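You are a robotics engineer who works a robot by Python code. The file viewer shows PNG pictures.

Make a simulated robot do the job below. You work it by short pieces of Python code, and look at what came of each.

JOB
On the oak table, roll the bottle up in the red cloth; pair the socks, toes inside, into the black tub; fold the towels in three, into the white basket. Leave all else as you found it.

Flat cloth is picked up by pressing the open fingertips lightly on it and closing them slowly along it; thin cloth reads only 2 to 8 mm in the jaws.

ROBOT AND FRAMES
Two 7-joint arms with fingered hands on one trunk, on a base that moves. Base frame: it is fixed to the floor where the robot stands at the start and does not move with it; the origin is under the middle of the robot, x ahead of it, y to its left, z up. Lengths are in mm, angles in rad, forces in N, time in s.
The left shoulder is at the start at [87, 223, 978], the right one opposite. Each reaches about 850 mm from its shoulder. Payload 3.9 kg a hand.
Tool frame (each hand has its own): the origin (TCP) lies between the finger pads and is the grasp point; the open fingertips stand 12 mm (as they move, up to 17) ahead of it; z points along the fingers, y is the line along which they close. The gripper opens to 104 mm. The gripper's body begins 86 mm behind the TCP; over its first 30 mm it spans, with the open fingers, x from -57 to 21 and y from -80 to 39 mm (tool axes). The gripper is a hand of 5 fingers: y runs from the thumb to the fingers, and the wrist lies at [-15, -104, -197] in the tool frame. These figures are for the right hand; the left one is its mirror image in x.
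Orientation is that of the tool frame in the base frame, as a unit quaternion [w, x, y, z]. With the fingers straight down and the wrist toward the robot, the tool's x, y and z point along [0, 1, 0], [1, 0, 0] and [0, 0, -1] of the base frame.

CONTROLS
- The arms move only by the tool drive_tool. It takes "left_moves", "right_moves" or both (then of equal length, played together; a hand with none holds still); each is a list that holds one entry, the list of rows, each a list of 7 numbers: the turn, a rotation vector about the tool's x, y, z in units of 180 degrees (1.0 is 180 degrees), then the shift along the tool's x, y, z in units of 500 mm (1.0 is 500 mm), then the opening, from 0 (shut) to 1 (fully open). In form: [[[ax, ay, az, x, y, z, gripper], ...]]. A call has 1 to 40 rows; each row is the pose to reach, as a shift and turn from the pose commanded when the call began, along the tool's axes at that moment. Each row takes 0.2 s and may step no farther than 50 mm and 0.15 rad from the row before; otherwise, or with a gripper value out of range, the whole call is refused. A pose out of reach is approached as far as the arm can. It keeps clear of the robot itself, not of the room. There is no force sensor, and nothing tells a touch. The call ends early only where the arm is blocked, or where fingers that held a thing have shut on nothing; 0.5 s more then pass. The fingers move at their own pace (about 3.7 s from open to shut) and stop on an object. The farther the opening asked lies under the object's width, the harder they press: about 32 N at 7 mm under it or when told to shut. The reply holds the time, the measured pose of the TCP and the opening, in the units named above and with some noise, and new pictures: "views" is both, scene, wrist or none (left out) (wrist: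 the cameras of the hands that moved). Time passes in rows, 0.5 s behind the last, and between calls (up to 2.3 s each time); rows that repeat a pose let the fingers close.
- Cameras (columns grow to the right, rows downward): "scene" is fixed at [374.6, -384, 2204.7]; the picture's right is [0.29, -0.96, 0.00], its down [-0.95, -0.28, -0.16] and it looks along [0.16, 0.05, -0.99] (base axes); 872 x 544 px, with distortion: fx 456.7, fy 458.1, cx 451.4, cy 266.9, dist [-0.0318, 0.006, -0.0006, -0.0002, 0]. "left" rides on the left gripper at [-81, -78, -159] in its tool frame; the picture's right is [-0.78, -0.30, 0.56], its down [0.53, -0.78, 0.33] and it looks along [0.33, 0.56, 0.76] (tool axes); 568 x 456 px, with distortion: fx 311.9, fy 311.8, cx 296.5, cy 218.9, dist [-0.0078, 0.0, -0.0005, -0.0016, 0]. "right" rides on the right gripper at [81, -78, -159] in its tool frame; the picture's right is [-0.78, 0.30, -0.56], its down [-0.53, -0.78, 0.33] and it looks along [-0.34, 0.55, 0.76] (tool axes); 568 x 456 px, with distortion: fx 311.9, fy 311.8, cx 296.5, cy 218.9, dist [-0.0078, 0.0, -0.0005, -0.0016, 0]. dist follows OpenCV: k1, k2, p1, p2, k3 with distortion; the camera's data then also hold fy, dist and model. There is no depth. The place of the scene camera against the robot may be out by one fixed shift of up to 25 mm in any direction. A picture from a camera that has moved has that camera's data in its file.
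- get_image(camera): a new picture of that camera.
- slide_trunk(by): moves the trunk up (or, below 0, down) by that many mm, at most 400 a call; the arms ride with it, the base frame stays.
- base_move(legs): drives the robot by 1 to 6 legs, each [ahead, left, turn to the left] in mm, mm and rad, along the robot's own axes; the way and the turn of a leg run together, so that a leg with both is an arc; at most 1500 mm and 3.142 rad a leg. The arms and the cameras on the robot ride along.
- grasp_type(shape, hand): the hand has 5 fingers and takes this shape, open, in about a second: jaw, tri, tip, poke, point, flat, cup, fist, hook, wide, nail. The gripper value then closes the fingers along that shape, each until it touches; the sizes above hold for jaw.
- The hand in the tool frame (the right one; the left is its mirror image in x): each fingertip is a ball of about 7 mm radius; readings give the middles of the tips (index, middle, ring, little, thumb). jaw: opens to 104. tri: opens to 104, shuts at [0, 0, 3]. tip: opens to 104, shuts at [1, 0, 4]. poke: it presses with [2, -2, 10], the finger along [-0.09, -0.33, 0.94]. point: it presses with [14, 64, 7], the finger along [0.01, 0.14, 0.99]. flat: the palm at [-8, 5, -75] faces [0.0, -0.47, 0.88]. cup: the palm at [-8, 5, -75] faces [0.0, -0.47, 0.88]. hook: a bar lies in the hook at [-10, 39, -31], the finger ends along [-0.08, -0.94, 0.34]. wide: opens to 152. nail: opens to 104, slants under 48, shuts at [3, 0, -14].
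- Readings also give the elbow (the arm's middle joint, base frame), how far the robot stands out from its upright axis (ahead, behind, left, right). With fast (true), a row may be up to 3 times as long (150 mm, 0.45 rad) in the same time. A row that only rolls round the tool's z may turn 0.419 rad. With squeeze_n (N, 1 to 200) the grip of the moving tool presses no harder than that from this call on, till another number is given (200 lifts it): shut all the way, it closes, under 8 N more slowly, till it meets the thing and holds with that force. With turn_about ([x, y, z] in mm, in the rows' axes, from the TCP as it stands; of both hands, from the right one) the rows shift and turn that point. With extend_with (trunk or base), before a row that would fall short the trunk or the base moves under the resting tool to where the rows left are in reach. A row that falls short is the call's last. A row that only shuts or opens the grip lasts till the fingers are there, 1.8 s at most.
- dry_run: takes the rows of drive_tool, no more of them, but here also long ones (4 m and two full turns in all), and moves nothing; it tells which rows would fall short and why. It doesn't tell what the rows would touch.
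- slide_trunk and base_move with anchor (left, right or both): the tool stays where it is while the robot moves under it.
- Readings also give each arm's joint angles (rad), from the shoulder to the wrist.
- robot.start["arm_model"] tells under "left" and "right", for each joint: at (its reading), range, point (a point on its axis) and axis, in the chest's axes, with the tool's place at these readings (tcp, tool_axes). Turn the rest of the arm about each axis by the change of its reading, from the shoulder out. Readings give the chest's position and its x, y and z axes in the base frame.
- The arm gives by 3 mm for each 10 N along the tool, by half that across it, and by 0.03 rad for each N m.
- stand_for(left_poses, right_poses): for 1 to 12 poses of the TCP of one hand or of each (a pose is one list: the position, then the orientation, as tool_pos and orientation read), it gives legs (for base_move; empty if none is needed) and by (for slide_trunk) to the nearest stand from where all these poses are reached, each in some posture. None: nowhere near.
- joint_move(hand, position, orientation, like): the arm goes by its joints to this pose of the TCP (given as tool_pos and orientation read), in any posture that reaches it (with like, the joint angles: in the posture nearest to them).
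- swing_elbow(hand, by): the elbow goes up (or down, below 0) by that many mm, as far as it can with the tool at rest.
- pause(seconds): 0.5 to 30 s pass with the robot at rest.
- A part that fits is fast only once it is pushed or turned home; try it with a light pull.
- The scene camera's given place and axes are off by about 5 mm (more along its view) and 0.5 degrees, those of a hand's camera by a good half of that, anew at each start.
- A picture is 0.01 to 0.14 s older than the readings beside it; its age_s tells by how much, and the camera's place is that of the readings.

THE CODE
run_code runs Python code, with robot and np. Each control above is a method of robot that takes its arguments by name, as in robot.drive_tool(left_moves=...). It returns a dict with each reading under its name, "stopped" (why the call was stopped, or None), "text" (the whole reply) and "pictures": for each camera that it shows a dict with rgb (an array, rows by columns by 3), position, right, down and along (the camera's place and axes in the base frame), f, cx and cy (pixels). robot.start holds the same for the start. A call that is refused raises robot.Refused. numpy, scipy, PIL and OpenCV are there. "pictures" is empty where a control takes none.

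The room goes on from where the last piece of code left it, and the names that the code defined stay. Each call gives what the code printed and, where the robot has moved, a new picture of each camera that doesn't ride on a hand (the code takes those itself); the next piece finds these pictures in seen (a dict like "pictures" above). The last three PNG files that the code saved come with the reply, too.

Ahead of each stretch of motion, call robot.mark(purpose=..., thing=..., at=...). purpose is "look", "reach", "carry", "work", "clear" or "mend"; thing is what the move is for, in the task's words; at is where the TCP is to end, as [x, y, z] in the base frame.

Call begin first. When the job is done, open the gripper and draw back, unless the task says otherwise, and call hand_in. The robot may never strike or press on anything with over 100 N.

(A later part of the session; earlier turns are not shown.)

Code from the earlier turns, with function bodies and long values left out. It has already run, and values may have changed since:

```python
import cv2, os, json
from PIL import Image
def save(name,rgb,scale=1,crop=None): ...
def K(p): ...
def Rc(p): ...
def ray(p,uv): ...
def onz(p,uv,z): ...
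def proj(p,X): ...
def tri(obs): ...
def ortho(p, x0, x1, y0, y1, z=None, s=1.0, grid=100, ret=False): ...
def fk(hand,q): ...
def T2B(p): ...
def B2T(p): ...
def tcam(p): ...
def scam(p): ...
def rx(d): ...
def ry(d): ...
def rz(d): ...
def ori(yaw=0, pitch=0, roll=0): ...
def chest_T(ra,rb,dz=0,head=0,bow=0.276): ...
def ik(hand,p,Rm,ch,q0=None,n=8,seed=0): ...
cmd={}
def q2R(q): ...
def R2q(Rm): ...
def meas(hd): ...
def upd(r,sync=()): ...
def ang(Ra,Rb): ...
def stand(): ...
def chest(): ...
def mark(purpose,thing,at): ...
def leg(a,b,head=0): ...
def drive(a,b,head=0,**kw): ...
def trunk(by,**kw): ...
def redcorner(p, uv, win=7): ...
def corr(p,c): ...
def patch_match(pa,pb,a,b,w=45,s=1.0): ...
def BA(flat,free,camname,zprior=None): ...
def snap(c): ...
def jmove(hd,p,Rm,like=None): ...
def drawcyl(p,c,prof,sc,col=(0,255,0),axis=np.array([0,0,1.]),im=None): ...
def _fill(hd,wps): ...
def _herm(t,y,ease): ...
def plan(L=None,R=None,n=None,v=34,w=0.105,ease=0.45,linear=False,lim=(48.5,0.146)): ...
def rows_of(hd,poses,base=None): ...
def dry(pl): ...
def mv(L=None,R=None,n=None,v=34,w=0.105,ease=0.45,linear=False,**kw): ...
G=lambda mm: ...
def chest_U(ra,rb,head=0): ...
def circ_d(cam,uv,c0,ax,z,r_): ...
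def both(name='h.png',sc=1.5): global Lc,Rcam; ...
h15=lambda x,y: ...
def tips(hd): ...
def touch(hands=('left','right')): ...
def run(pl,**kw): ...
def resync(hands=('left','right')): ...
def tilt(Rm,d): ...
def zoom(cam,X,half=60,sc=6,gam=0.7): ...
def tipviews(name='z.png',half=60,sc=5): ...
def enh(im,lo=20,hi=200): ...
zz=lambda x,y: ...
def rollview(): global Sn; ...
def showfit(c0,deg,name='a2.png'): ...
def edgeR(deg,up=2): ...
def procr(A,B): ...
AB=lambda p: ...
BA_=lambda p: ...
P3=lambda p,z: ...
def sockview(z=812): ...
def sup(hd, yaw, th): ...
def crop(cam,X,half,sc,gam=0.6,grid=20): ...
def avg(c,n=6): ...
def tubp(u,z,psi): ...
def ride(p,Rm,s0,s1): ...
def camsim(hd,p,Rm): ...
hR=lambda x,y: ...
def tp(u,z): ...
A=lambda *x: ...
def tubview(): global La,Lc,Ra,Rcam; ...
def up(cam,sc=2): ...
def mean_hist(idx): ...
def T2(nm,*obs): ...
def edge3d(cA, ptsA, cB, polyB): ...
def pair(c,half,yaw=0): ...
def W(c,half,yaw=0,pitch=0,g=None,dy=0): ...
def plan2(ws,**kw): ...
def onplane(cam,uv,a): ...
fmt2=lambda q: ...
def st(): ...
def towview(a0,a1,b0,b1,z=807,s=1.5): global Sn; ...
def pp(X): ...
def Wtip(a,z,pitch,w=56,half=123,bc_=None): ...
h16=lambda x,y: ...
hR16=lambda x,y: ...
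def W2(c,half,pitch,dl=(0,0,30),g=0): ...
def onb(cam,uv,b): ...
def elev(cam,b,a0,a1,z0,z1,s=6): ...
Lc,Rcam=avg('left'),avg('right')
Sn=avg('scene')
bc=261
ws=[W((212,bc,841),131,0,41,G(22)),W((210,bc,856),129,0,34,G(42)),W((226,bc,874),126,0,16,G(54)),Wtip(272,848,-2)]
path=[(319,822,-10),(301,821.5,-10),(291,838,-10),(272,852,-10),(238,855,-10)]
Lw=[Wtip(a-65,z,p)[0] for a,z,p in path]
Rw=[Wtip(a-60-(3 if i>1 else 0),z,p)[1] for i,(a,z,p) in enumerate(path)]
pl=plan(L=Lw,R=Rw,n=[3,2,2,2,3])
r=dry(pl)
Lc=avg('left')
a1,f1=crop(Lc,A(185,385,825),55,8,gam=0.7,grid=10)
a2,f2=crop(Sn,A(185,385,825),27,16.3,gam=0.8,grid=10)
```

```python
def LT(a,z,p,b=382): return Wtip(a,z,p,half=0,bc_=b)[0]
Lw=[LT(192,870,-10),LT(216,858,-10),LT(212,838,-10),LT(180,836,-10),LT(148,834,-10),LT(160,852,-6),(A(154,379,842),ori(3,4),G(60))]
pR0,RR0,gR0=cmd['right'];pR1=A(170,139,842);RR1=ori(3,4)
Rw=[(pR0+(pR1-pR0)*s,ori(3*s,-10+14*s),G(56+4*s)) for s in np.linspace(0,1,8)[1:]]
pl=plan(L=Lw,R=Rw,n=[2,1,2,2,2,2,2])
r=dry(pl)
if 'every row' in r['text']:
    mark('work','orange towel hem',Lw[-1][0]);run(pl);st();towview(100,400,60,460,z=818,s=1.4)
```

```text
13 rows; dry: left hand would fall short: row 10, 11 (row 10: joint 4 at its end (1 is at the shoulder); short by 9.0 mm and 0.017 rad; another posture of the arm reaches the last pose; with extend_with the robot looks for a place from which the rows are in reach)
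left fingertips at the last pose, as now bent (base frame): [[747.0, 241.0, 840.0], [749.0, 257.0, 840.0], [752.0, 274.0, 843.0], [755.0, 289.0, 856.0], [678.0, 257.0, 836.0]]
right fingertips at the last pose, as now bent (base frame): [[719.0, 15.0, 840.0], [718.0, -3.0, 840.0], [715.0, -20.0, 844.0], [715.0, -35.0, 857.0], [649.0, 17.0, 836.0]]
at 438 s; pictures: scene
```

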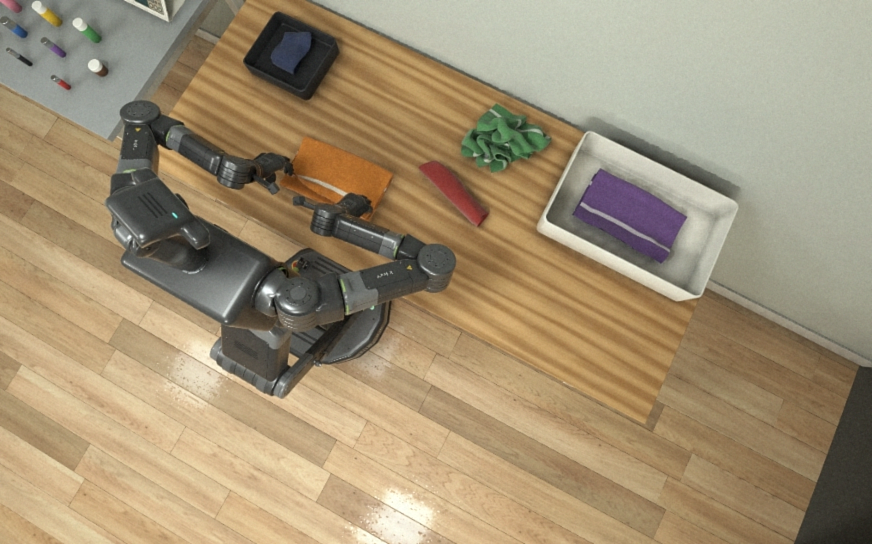

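```python
Lw=[LT(192,870,-10),LT(216,858,-10),LT(212,838,-12),LT(182,836,-14),LT(155,834,-15),LT(172,845,-8),(A(154,379,836),ori(3,3),G(60))]
pR1=A(170,139,836)
Rw=[(pR0+(pR1-pR0)*s,ori(3*s,-10+14*s),G(56+4*s)) for s in np.linspace(0,1,8)[1:]]
pl=plan(L=Lw,R=Rw,n=[2,1,2,2,2,2,2])
r=dry(pl)
if 'every row' in r['text']:
    mark('work','orange towel hem',Lw[-1][0]);run(pl);st();towview(100,400,60,460,z=818,s=1.4)
```

```text
13 rows; dry: every row is in reach
left fingertips at the last pose, as now bent (base frame): [[747.0, 241.0, 834.0], [749.0, 257.0, 834.0], [752.0, 274.0, 837.0], [756.0, 289.0, 850.0], [678.0, 257.0, 831.0]]
right fingertips at the last pose, as now bent (base frame): [[719.0, 15.0, 834.0], [718.0, -3.0, 834.0], [715.0, -20.0, 838.0], [715.0, -35.0, 851.0], [649.0, 17.0, 830.0]]
left p [153.  380.6 835.4] dp [-1.   1.6 -0.6] dR 0.004 w 58.7 q [ 0.94  0.76 -1.68  2.46  0.14 -1.73  1.71] elb [  69.   690.5 1033. ]
right p [169.2 140.2 836.3] dp [-0.8  1.2  0.3] dR 0.005 w 58.7 q [ 1.08  0.77 -1.78  2.42  0.18 -1.56  1.69] elb [  77.1 -181.3 1062. ]
t 441.1 stand [-151.   256.6   -0. ]
at 441 s; pictures: scene, h.png, o.png
```

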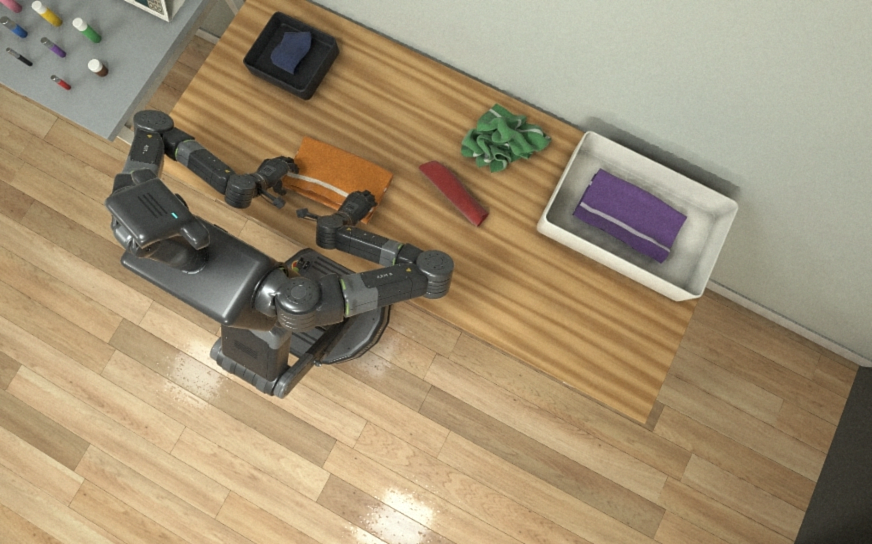

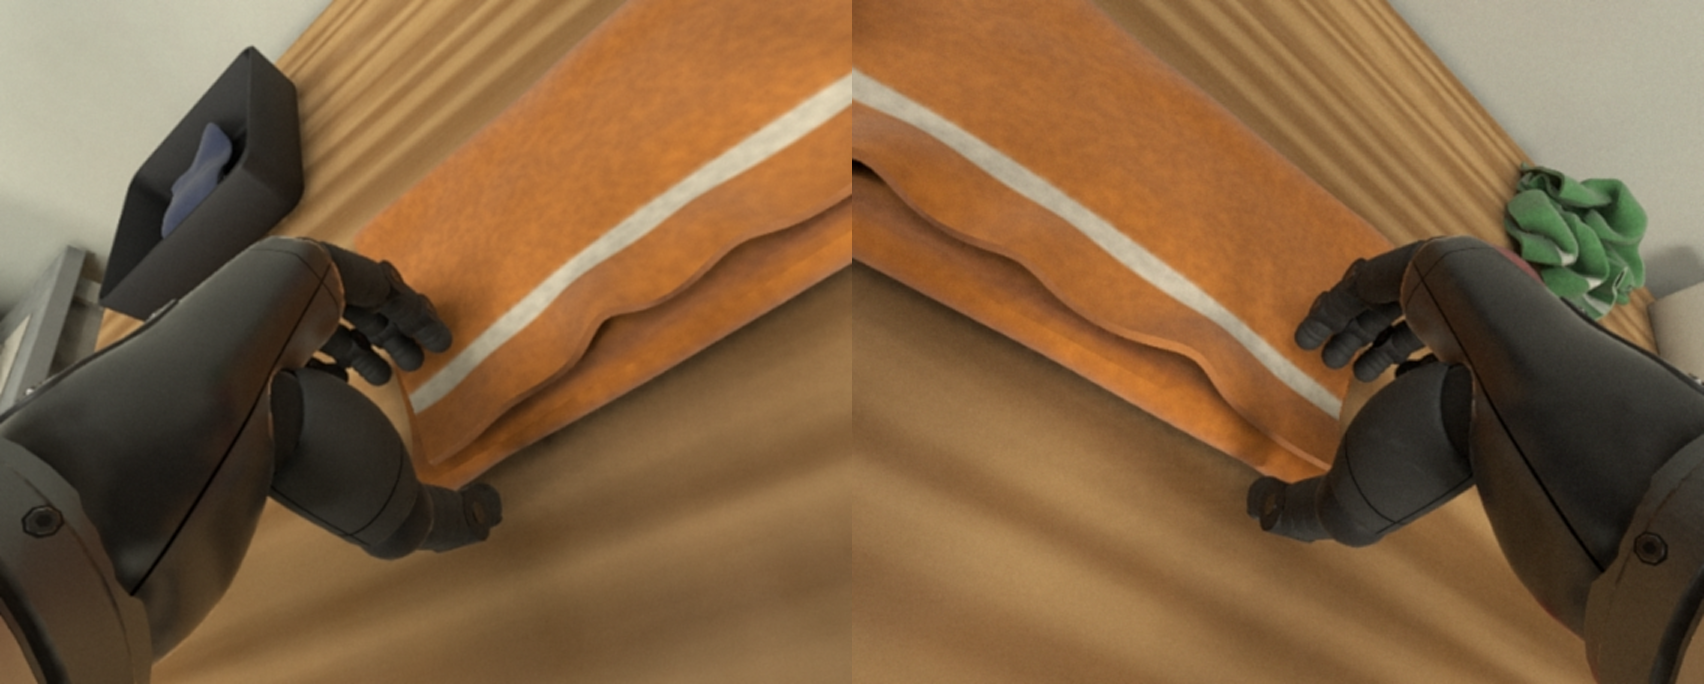

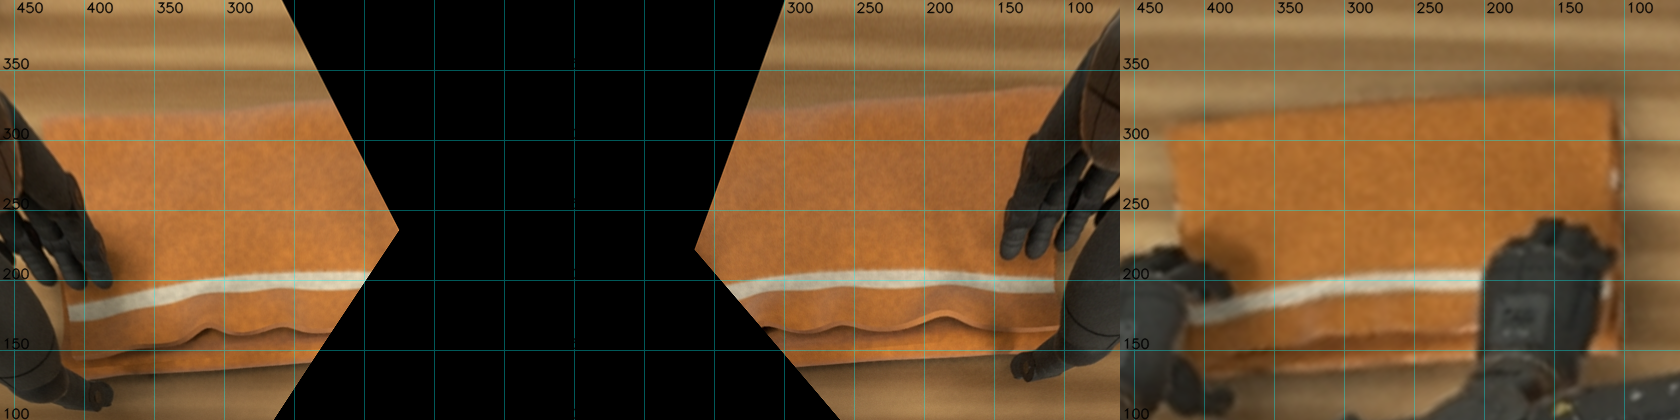

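```python
pL,pR=A(154,379,813.5),A(170,139,813.5);Ro=ori(3,5)
pl=plan(L=[(pL,Ro,G(60))],R=[(pR,Ro,G(60))],n=[3])
r=dry(pl)
if 'every row' in r['text']:
    mark('reach','orange towel',pR);run(pl);st()
    mv(L=[(pL,None,G(6)),(None,None,0)],R=[(pR,None,G(6)),(None,None,0)],n=[14,1],linear=True);st();towview(100,400,60,460,z=818,s=1.4)
```

```text
3 rows; dry: every row is in reach
left fingertips at the last pose, as now bent (base frame): [[749.0, 240.0, 812.0], [751.0, 257.0, 812.0], [754.0, 274.0, 816.0], [757.0, 289.0, 829.0], [676.0, 256.0, 807.0]]
right fingertips at the last pose, as now bent (base frame): [[722.0, 13.0, 813.0], [720.0, -4.0, 813.0], [718.0, -20.0, 817.0], [717.0, -35.0, 829.0], [648.0, 17.0, 807.0]]
left p [152.8 380.2 816.5] dp [-1.2  1.2  3. ] dR 0.011 w 58.8 q [ 0.89  0.76 -1.72  2.42  0.02 -1.69  1.73] elb [  60.9  690.  1022. ]
right p [169.8 140.3 816.4] dp [-0.2  1.3  2.9] dR 0.011 w 59.2 q [ 1.03  0.76 -1.81  2.38  0.08 -1.54  1.7 ] elb [  71.8 -180.3 1050. ]
t 442.3 stand [-151.   256.6   -0. ]
left p [153.6 378.9 817.7] dp [-0.4 -0.1  4.2] dR 0.012 w 11.6 q [ 0.89  0.76 -1.72  2.42  0.02 -1.69  1.73] elb [  60.9  690.  1022. ]
right p [170.5 140.5 818.7] dp [0.5 1.5 5.2] dR 0.015 w 15.0 q [ 1.04  0.76 -1.81  2.38  0.08 -1.54  1.7 ] elb [  71.8 -180.3 1051. ]
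t 447.6 stand [-151.   256.6   -0. ]
at 448 s; pictures: scene, h.png, o.png
```

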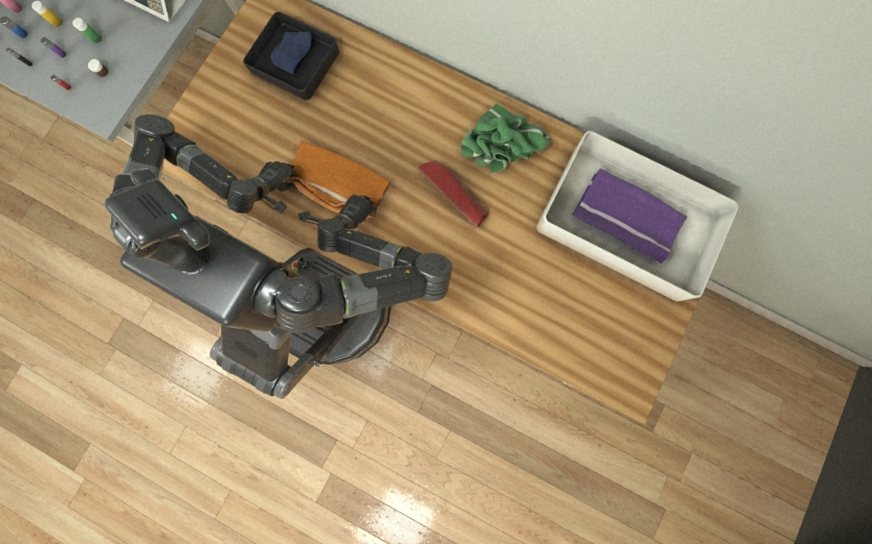

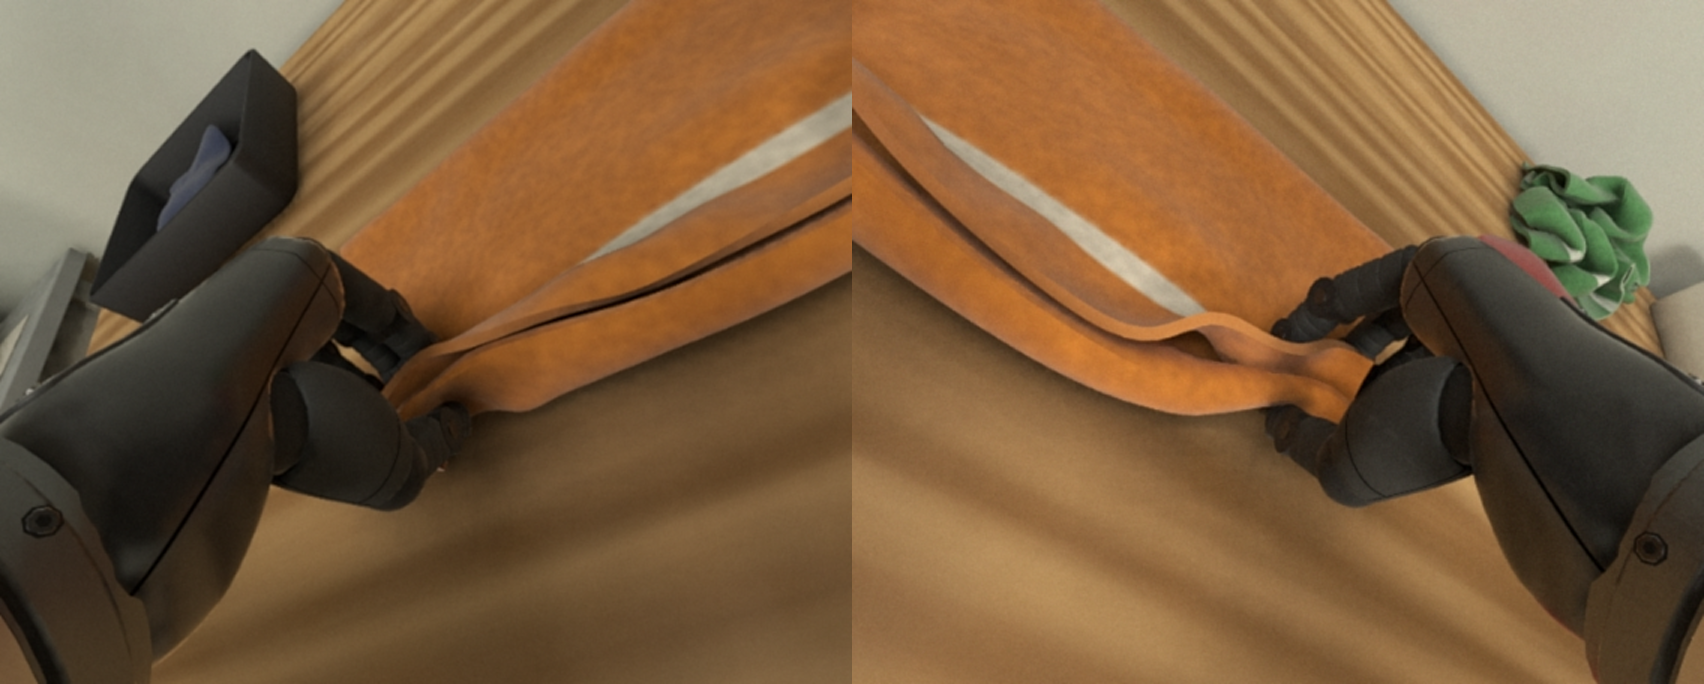

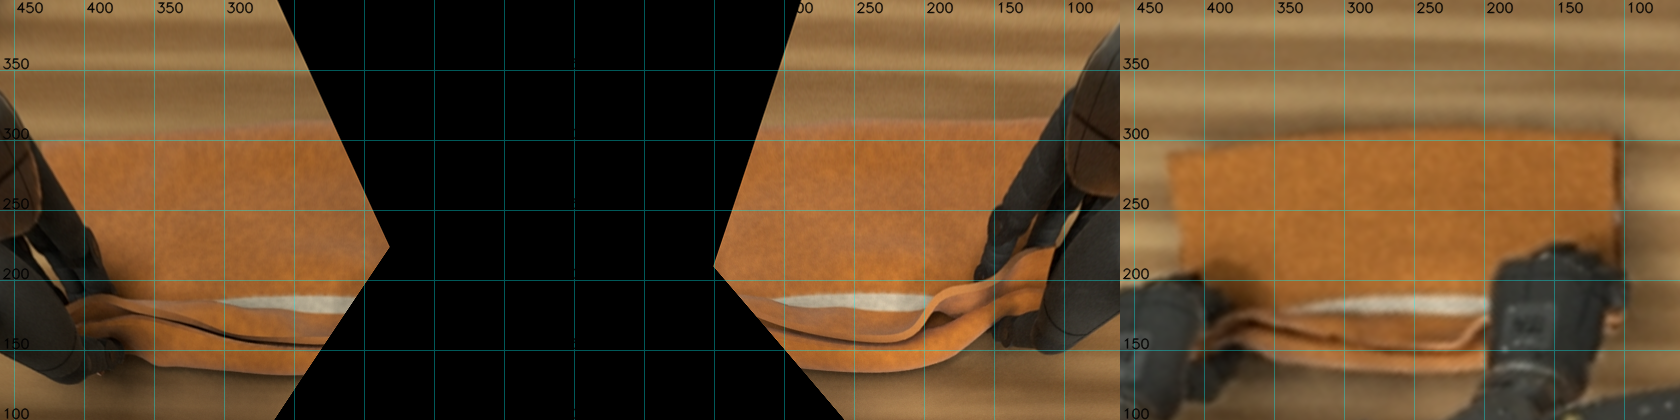

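```python
ws=[W((180,259,875),122,3,4,0),W((255,258,975),123,1,6,0),W((375,257,1085),124,0,12,0),W((470,257,1150),124,0,16,0)]
pl=plan2(ws,v=[24,36,40,34])
r=dry(pl)
if 'every row' in r['text']:
    mark('carry','orange towel',ws[-1][1][0]);run(pl);st();both()
```

```text
15 rows; dry: every row is in reach
left fingertips at the last pose, as now bent (base frame): [[1038.0, 190.0, 1150.0], [1039.0, 203.0, 1151.0], [1039.0, 219.0, 1152.0], [1038.0, 236.0, 1164.0], [1020.0, 194.0, 1149.0]]
right fingertips at the last pose, as now bent (base frame): [[994.0, -37.0, 1150.0], [991.0, -64.0, 1150.0], [984.0, -79.0, 1154.0], [977.0, -93.0, 1165.0], [972.0, -44.0, 1147.0]]
left p [ 470.   382.4 1149.6] dp [ 0.   1.4 -0.4] dR 0.005 w 8.3 q [ 1.61  0.55 -1.18  1.6   0.81 -1.45  0.95] elb [ 161.4  632.8 1197. ]
right p [ 470.3  134.7 1150.8] dp [0.3 1.7 0.8] dR 0.004 w 7.8 q [ 1.7   0.55 -1.32  1.58  0.88 -1.36  1.01] elb [ 152.2 -121.3 1221. ]
t 452.0 stand [-151.   256.6   -0. ]
at 452 s; pictures: scene, h.png
```

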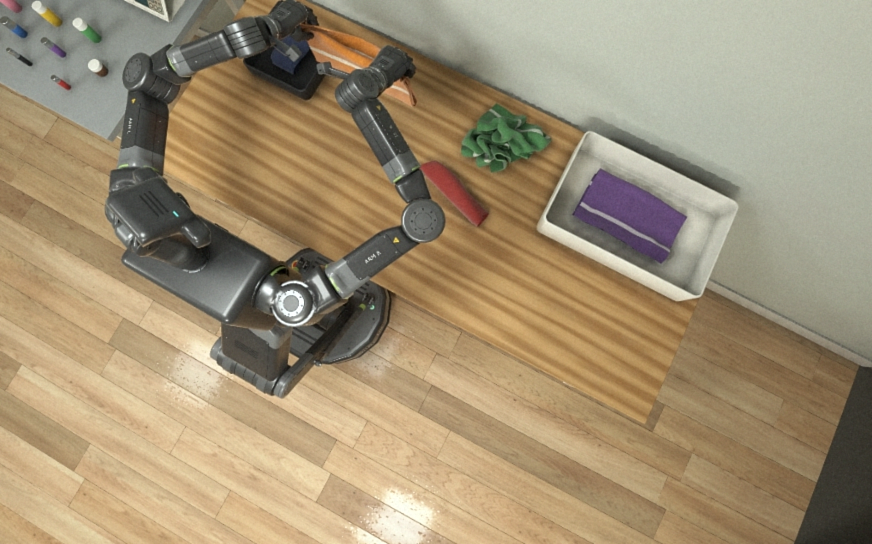

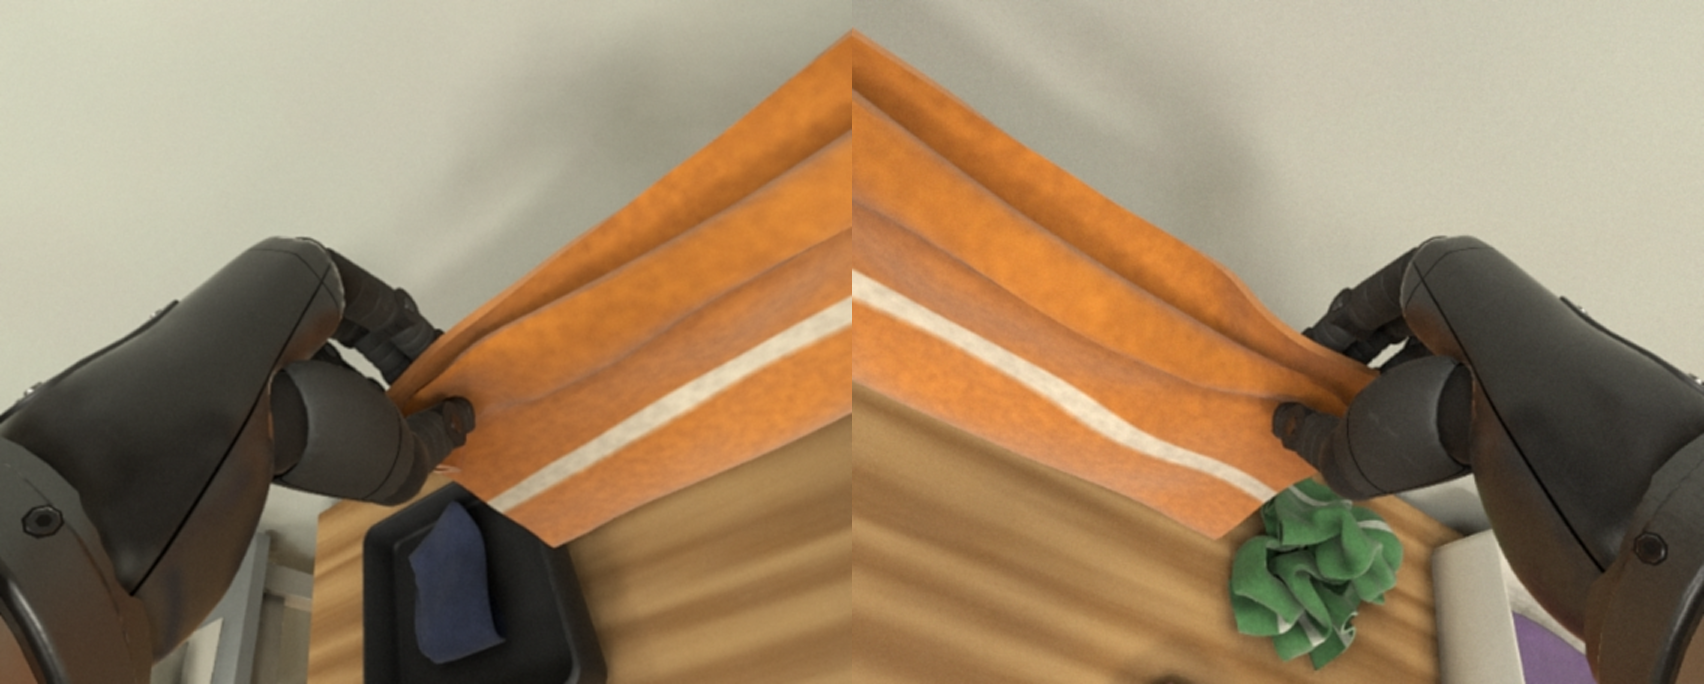

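```python
mark('carry','orange towel',A(478,-600,1150))
drive(-142,-598);st();both();Sn=avg('scene')
Image.fromarray(np.hstack([ortho(x,350,740,-900,-340,z=820,s=1.0,grid=50) for x in (Lc,Rcam,Sn)])).save('o.png')
```

```text
left p [ 477.3 -458.6 1148.7] dp [0. 0. 0.] dR 0.000 w 8.0 q [ 1.6   0.55 -1.18  1.6   0.81 -1.45  0.95] elb [ 166.4 -212.2 1197. ]
right p [ 480.  -706.6 1150.3] dp [0. 0. 0.] dR 0.000 w 7.8 q [ 1.7   0.55 -1.32  1.58  0.87 -1.36  1.01] elb [ 163.4 -967.  1221. ]
t 457.4 stand [-141.2 -589.6   -0. ]
at 458 s; pictures: scene, h.png, o.png
```

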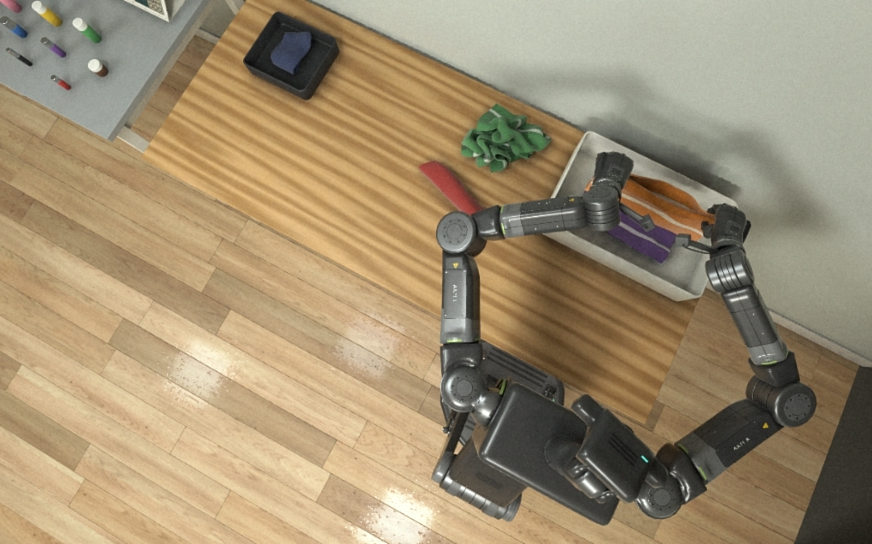

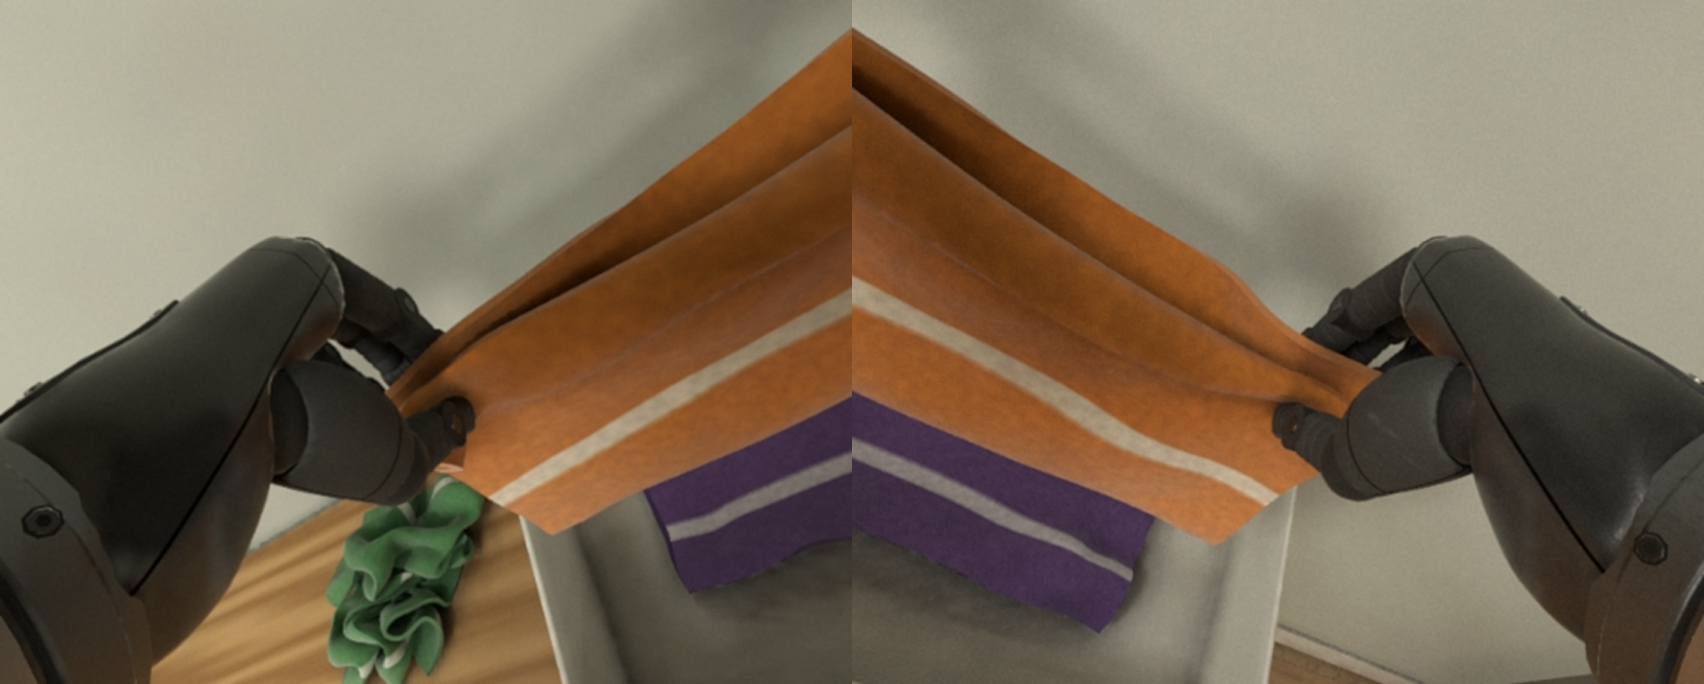

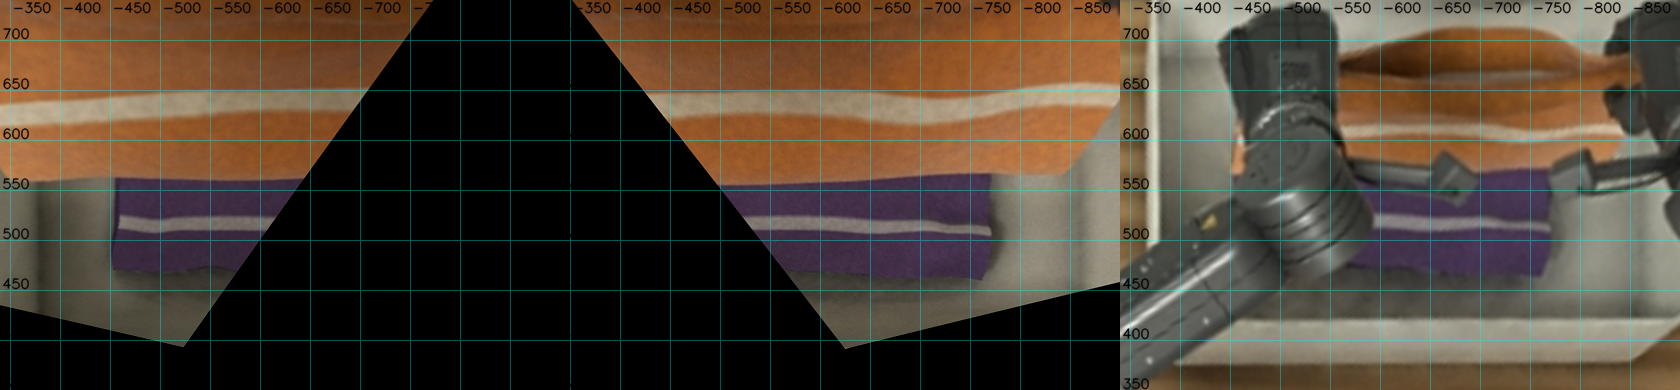

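```python
bc=-611
ws=[W((600,-604,1108),124,0,24,0),W((650,bc,1012),124,0,30,0),W((637,bc,969),124,0,28,0),W((570,bc,909),124,0,18,0),W((504,bc,851),124,0,10,0),W((497,bc,844),124,0,10,0)]
pl=plan2(ws,v=[36,30,20,26,24,8])
r=dry(pl)
if 'every row' in r['text']:
    mark('carry','orange towel',ws[-1][1][0]);run(pl);st();both();Sn=avg('scene')
    Image.fromarray(np.hstack([ortho(x,350,740,-900,-340,z=835,s=1.0,grid=50) for x in (Lc,Rcam,Sn)])).save('o.png')
```

```text
21 rows; dry: every row is in reach
left fingertips at the last pose, as now bent (base frame): [[902.0, -676.0, 843.0], [902.0, -658.0, 843.0], [901.0, -640.0, 845.0], [902.0, -624.0, 858.0], [884.0, -670.0, 844.0]]
right fingertips at the last pose, as now bent (base frame): [[859.0, -907.0, 842.0], [854.0, -923.0, 843.0], [847.0, -939.0, 847.0], [840.0, -953.0, 857.0], [836.0, -906.0, 842.0]]
left p [ 496.8 -488.1  844.6] dp [-0.2 -1.1  0.6] dR 0.006 w 5.8 q [ 1.13  0.42 -1.35  1.34  0.43 -1.03  1.12] elb [ 153.5 -251.3 1054. ]
right p [ 497.6 -736.1  844.4] dp [ 0.6 -1.1  0.4] dR 0.003 w 7.1 q [ 1.2   0.53 -1.46  1.36  0.51 -0.94  1.14] elb [ 146.  -961.2 1076. ]
t 462.6 stand [-141.1 -589.8   -0. ]
at 463 s; pictures: scene, h.png, o.png
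```

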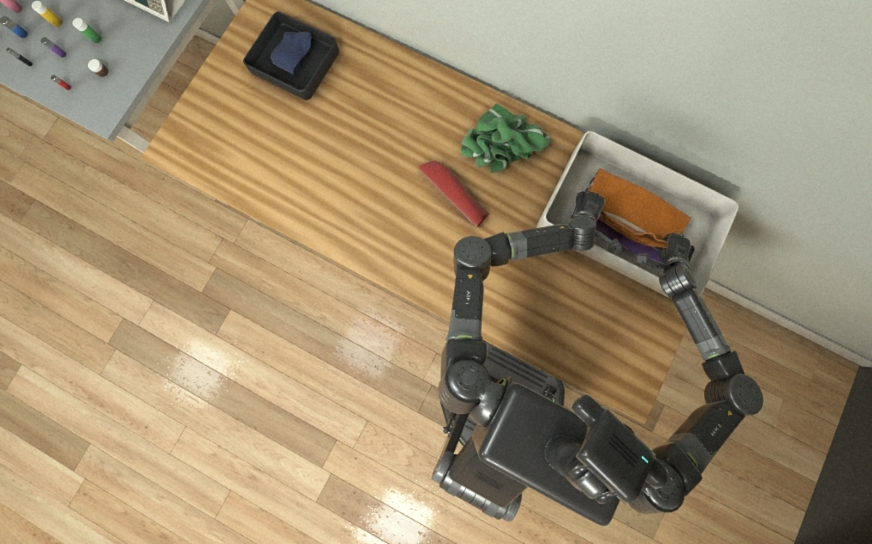

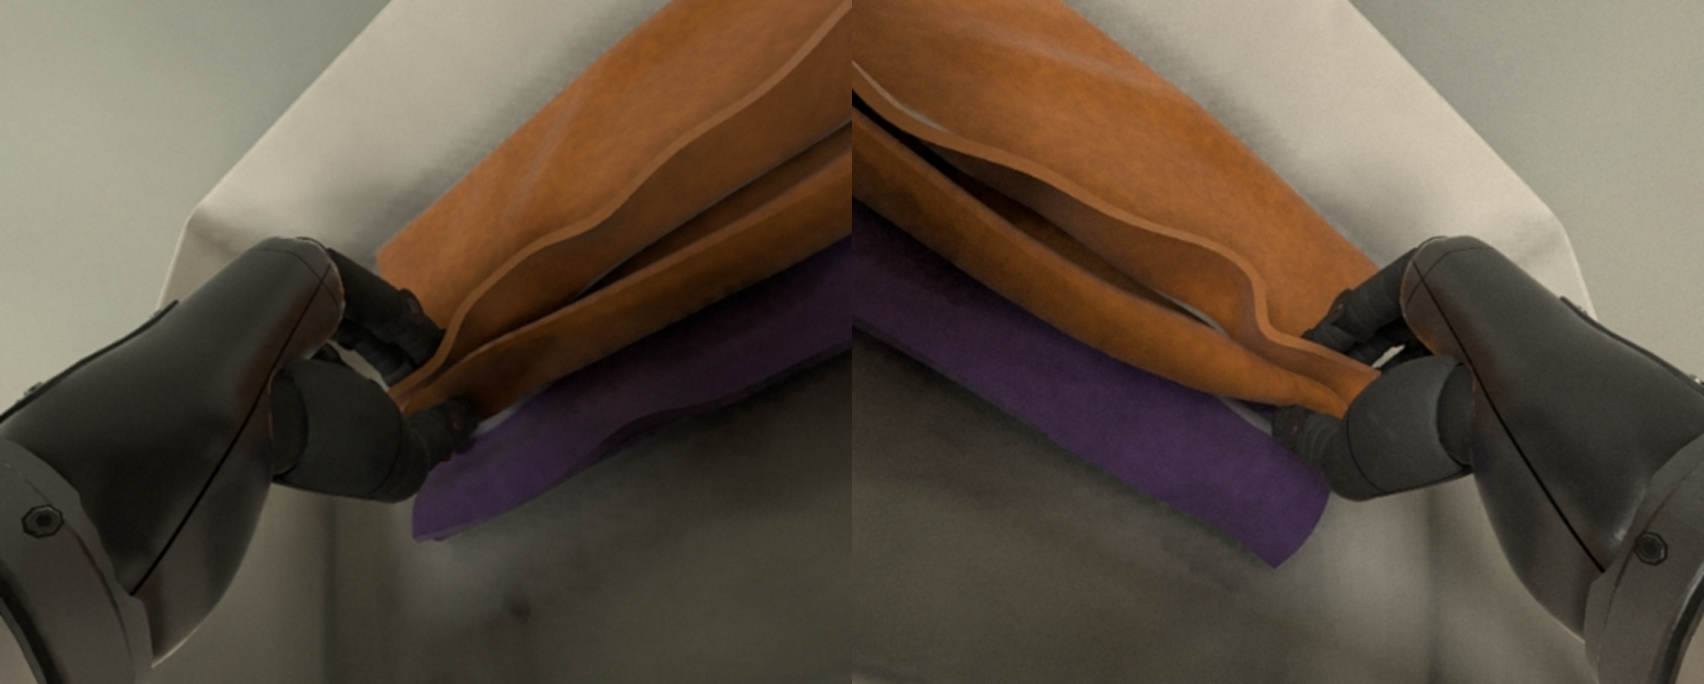

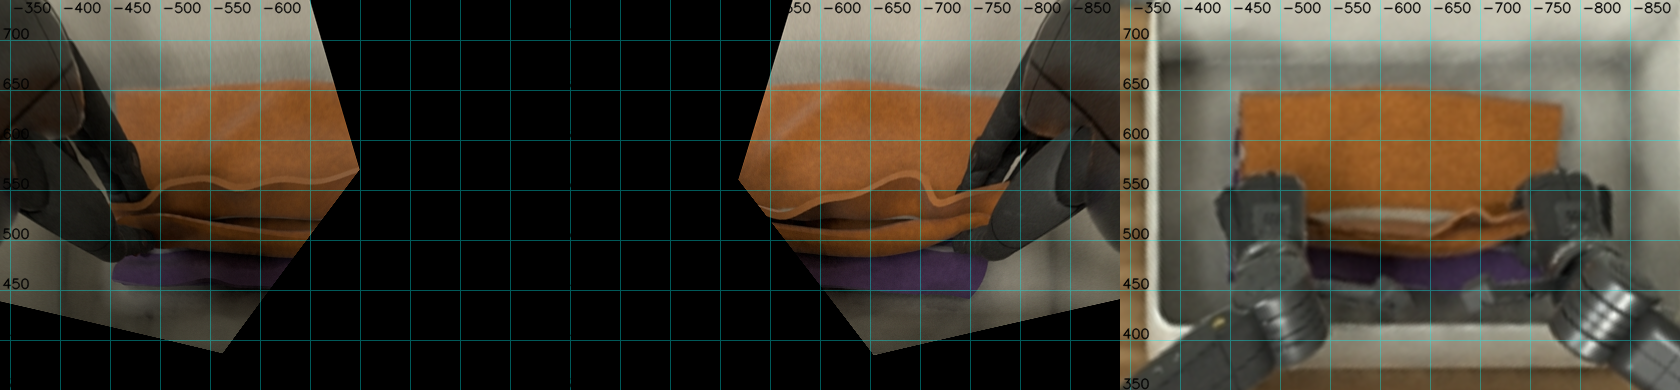

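```python
ws=[W((491,bc,846),124,0,7,G(26)),W((482,bc,851),124,0,2,G(44)),W((468,bc,866),124,0,-5,G(46)),W((456,bc,884),124,0,-8,G(44)),W((456,bc+10,945),126,0,-4,G(42)),W((450,bc+40,1010),135,0,4,G(40))]
pl=plan2(ws,n=[4,4,2,2,2,3])
r=dry(pl)
if 'every row' in r['text']:
    mark('clear','orange towel',ws[-1][1][0]);run(pl);st();both();Sn=avg('scene')
    Image.fromarray(np.hstack([ortho(x,350,740,-900,-340,z=835,s=1.0,grid=50) for x in (Lc,Rcam,Sn)])).save('o.png')
```

```text
17 rows; dry: every row is in reach
left fingertips at the last pose, as now bent (base frame): [[864.0, -617.0, 1007.0], [866.0, -597.0, 1008.0], [863.0, -581.0, 1010.0], [865.0, -566.0, 1023.0], [847.0, -611.0, 1010.0]]
right fingertips at the last pose, as now bent (base frame): [[817.0, -870.0, 1006.0], [811.0, -886.0, 1007.0], [806.0, -902.0, 1012.0], [800.0, -915.0, 1023.0], [795.0, -870.0, 1009.0]]
left p [ 449.8 -436.5 1010.8] dp [-0.2 -0.5  0.8] dR 0.003 w 40.5 q [ 1.37  0.63 -1.2   1.66  0.81 -1.39  0.95] elb [ 147.8 -189.3 1132. ]
right p [ 449.5 -706.6 1010.1] dp [-0.5 -0.6  0.1] dR 0.003 w 39.6 q [ 1.49  0.56 -1.37  1.62  0.86 -1.35  1.07] elb [ 162.2 -971.4 1160. ]
t 467.0 stand [-141.1 -589.8   -0. ]
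at 467 s; pictures: scene, h.png, o.png
```

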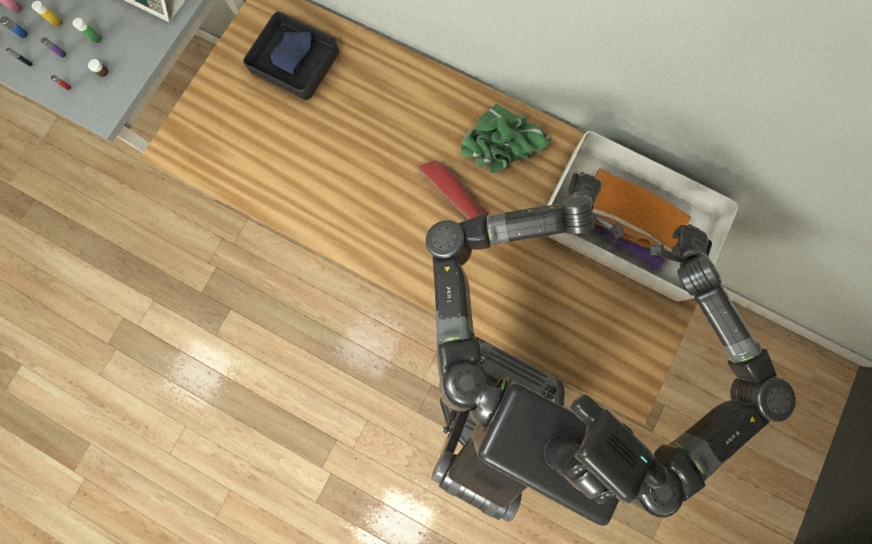

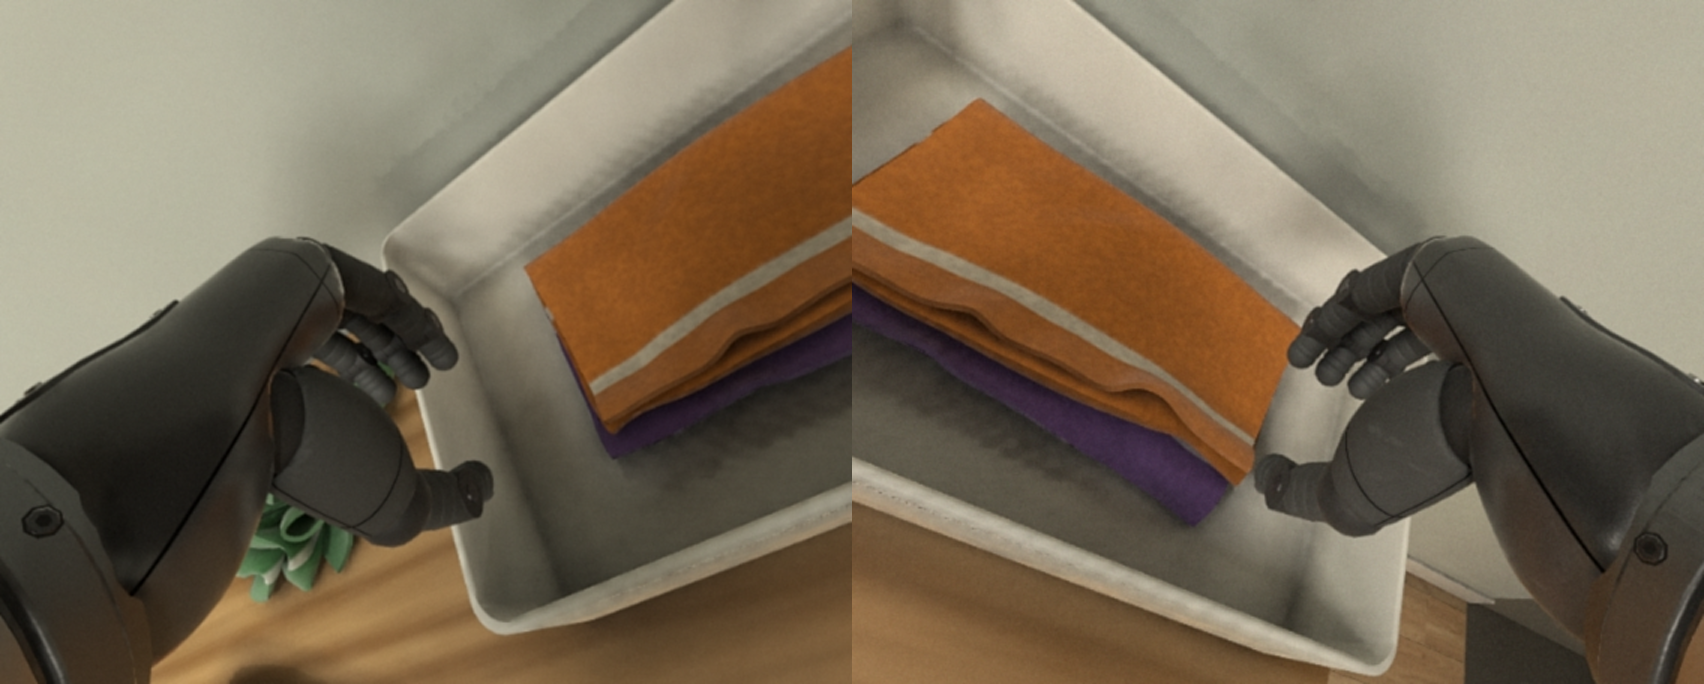

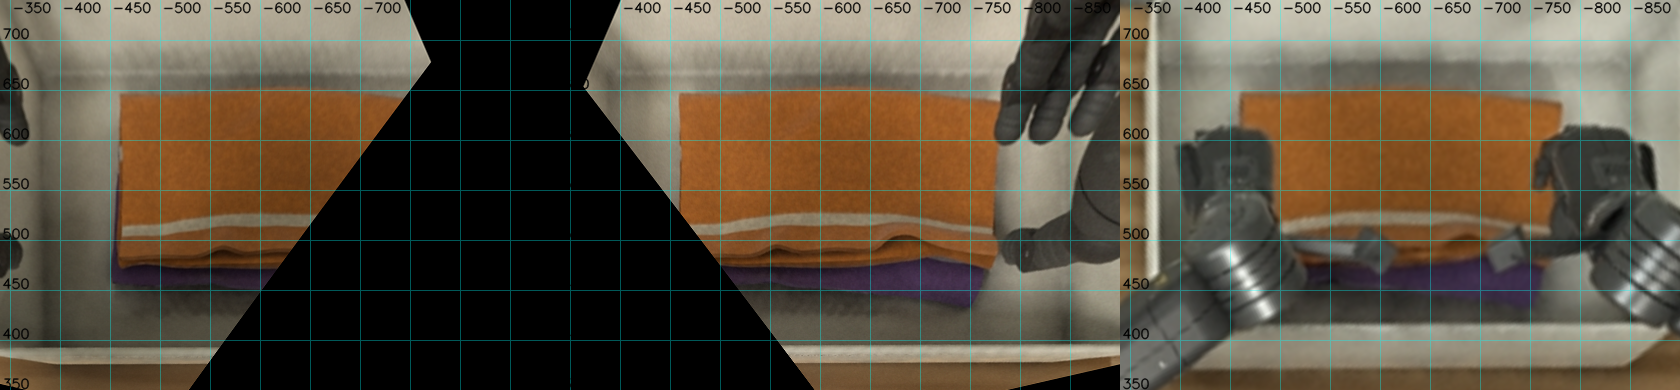

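```python
mark('reach','green towel',A(450,-280,1010))
drive(-138,-170);st();Lc,Rcam=avg('left'),avg('right');Sn=avg('scene')
Image.fromarray(np.hstack([up(Lc,1.6),up(Rcam,1.6)])).save('h.png')
Image.fromarray(np.hstack([ortho(x,450,740,-310,-10,z=820,s=2.0,grid=50) for x in (Lc,Rcam,Sn)])).save('o.png')
```

```text
left p [ 449.9  -15.4 1010.2] dp [0. 0. 0.] dR 0.000 w 40.5 q [ 1.37  0.63 -1.2   1.66  0.81 -1.4   0.95] elb [ 145.6  228.7 1132. ]
right p [ 452.2 -285.6 1010. ] dp [0. 0. 0.] dR 0.000 w 39.6 q [ 1.49  0.56 -1.37  1.62  0.87 -1.35  1.07] elb [ 166.9 -552.1 1160. ]
t 470.1 stand [-137.2 -172.4    0. ]
at 470 s; pictures: scene, h.png, o.png
```

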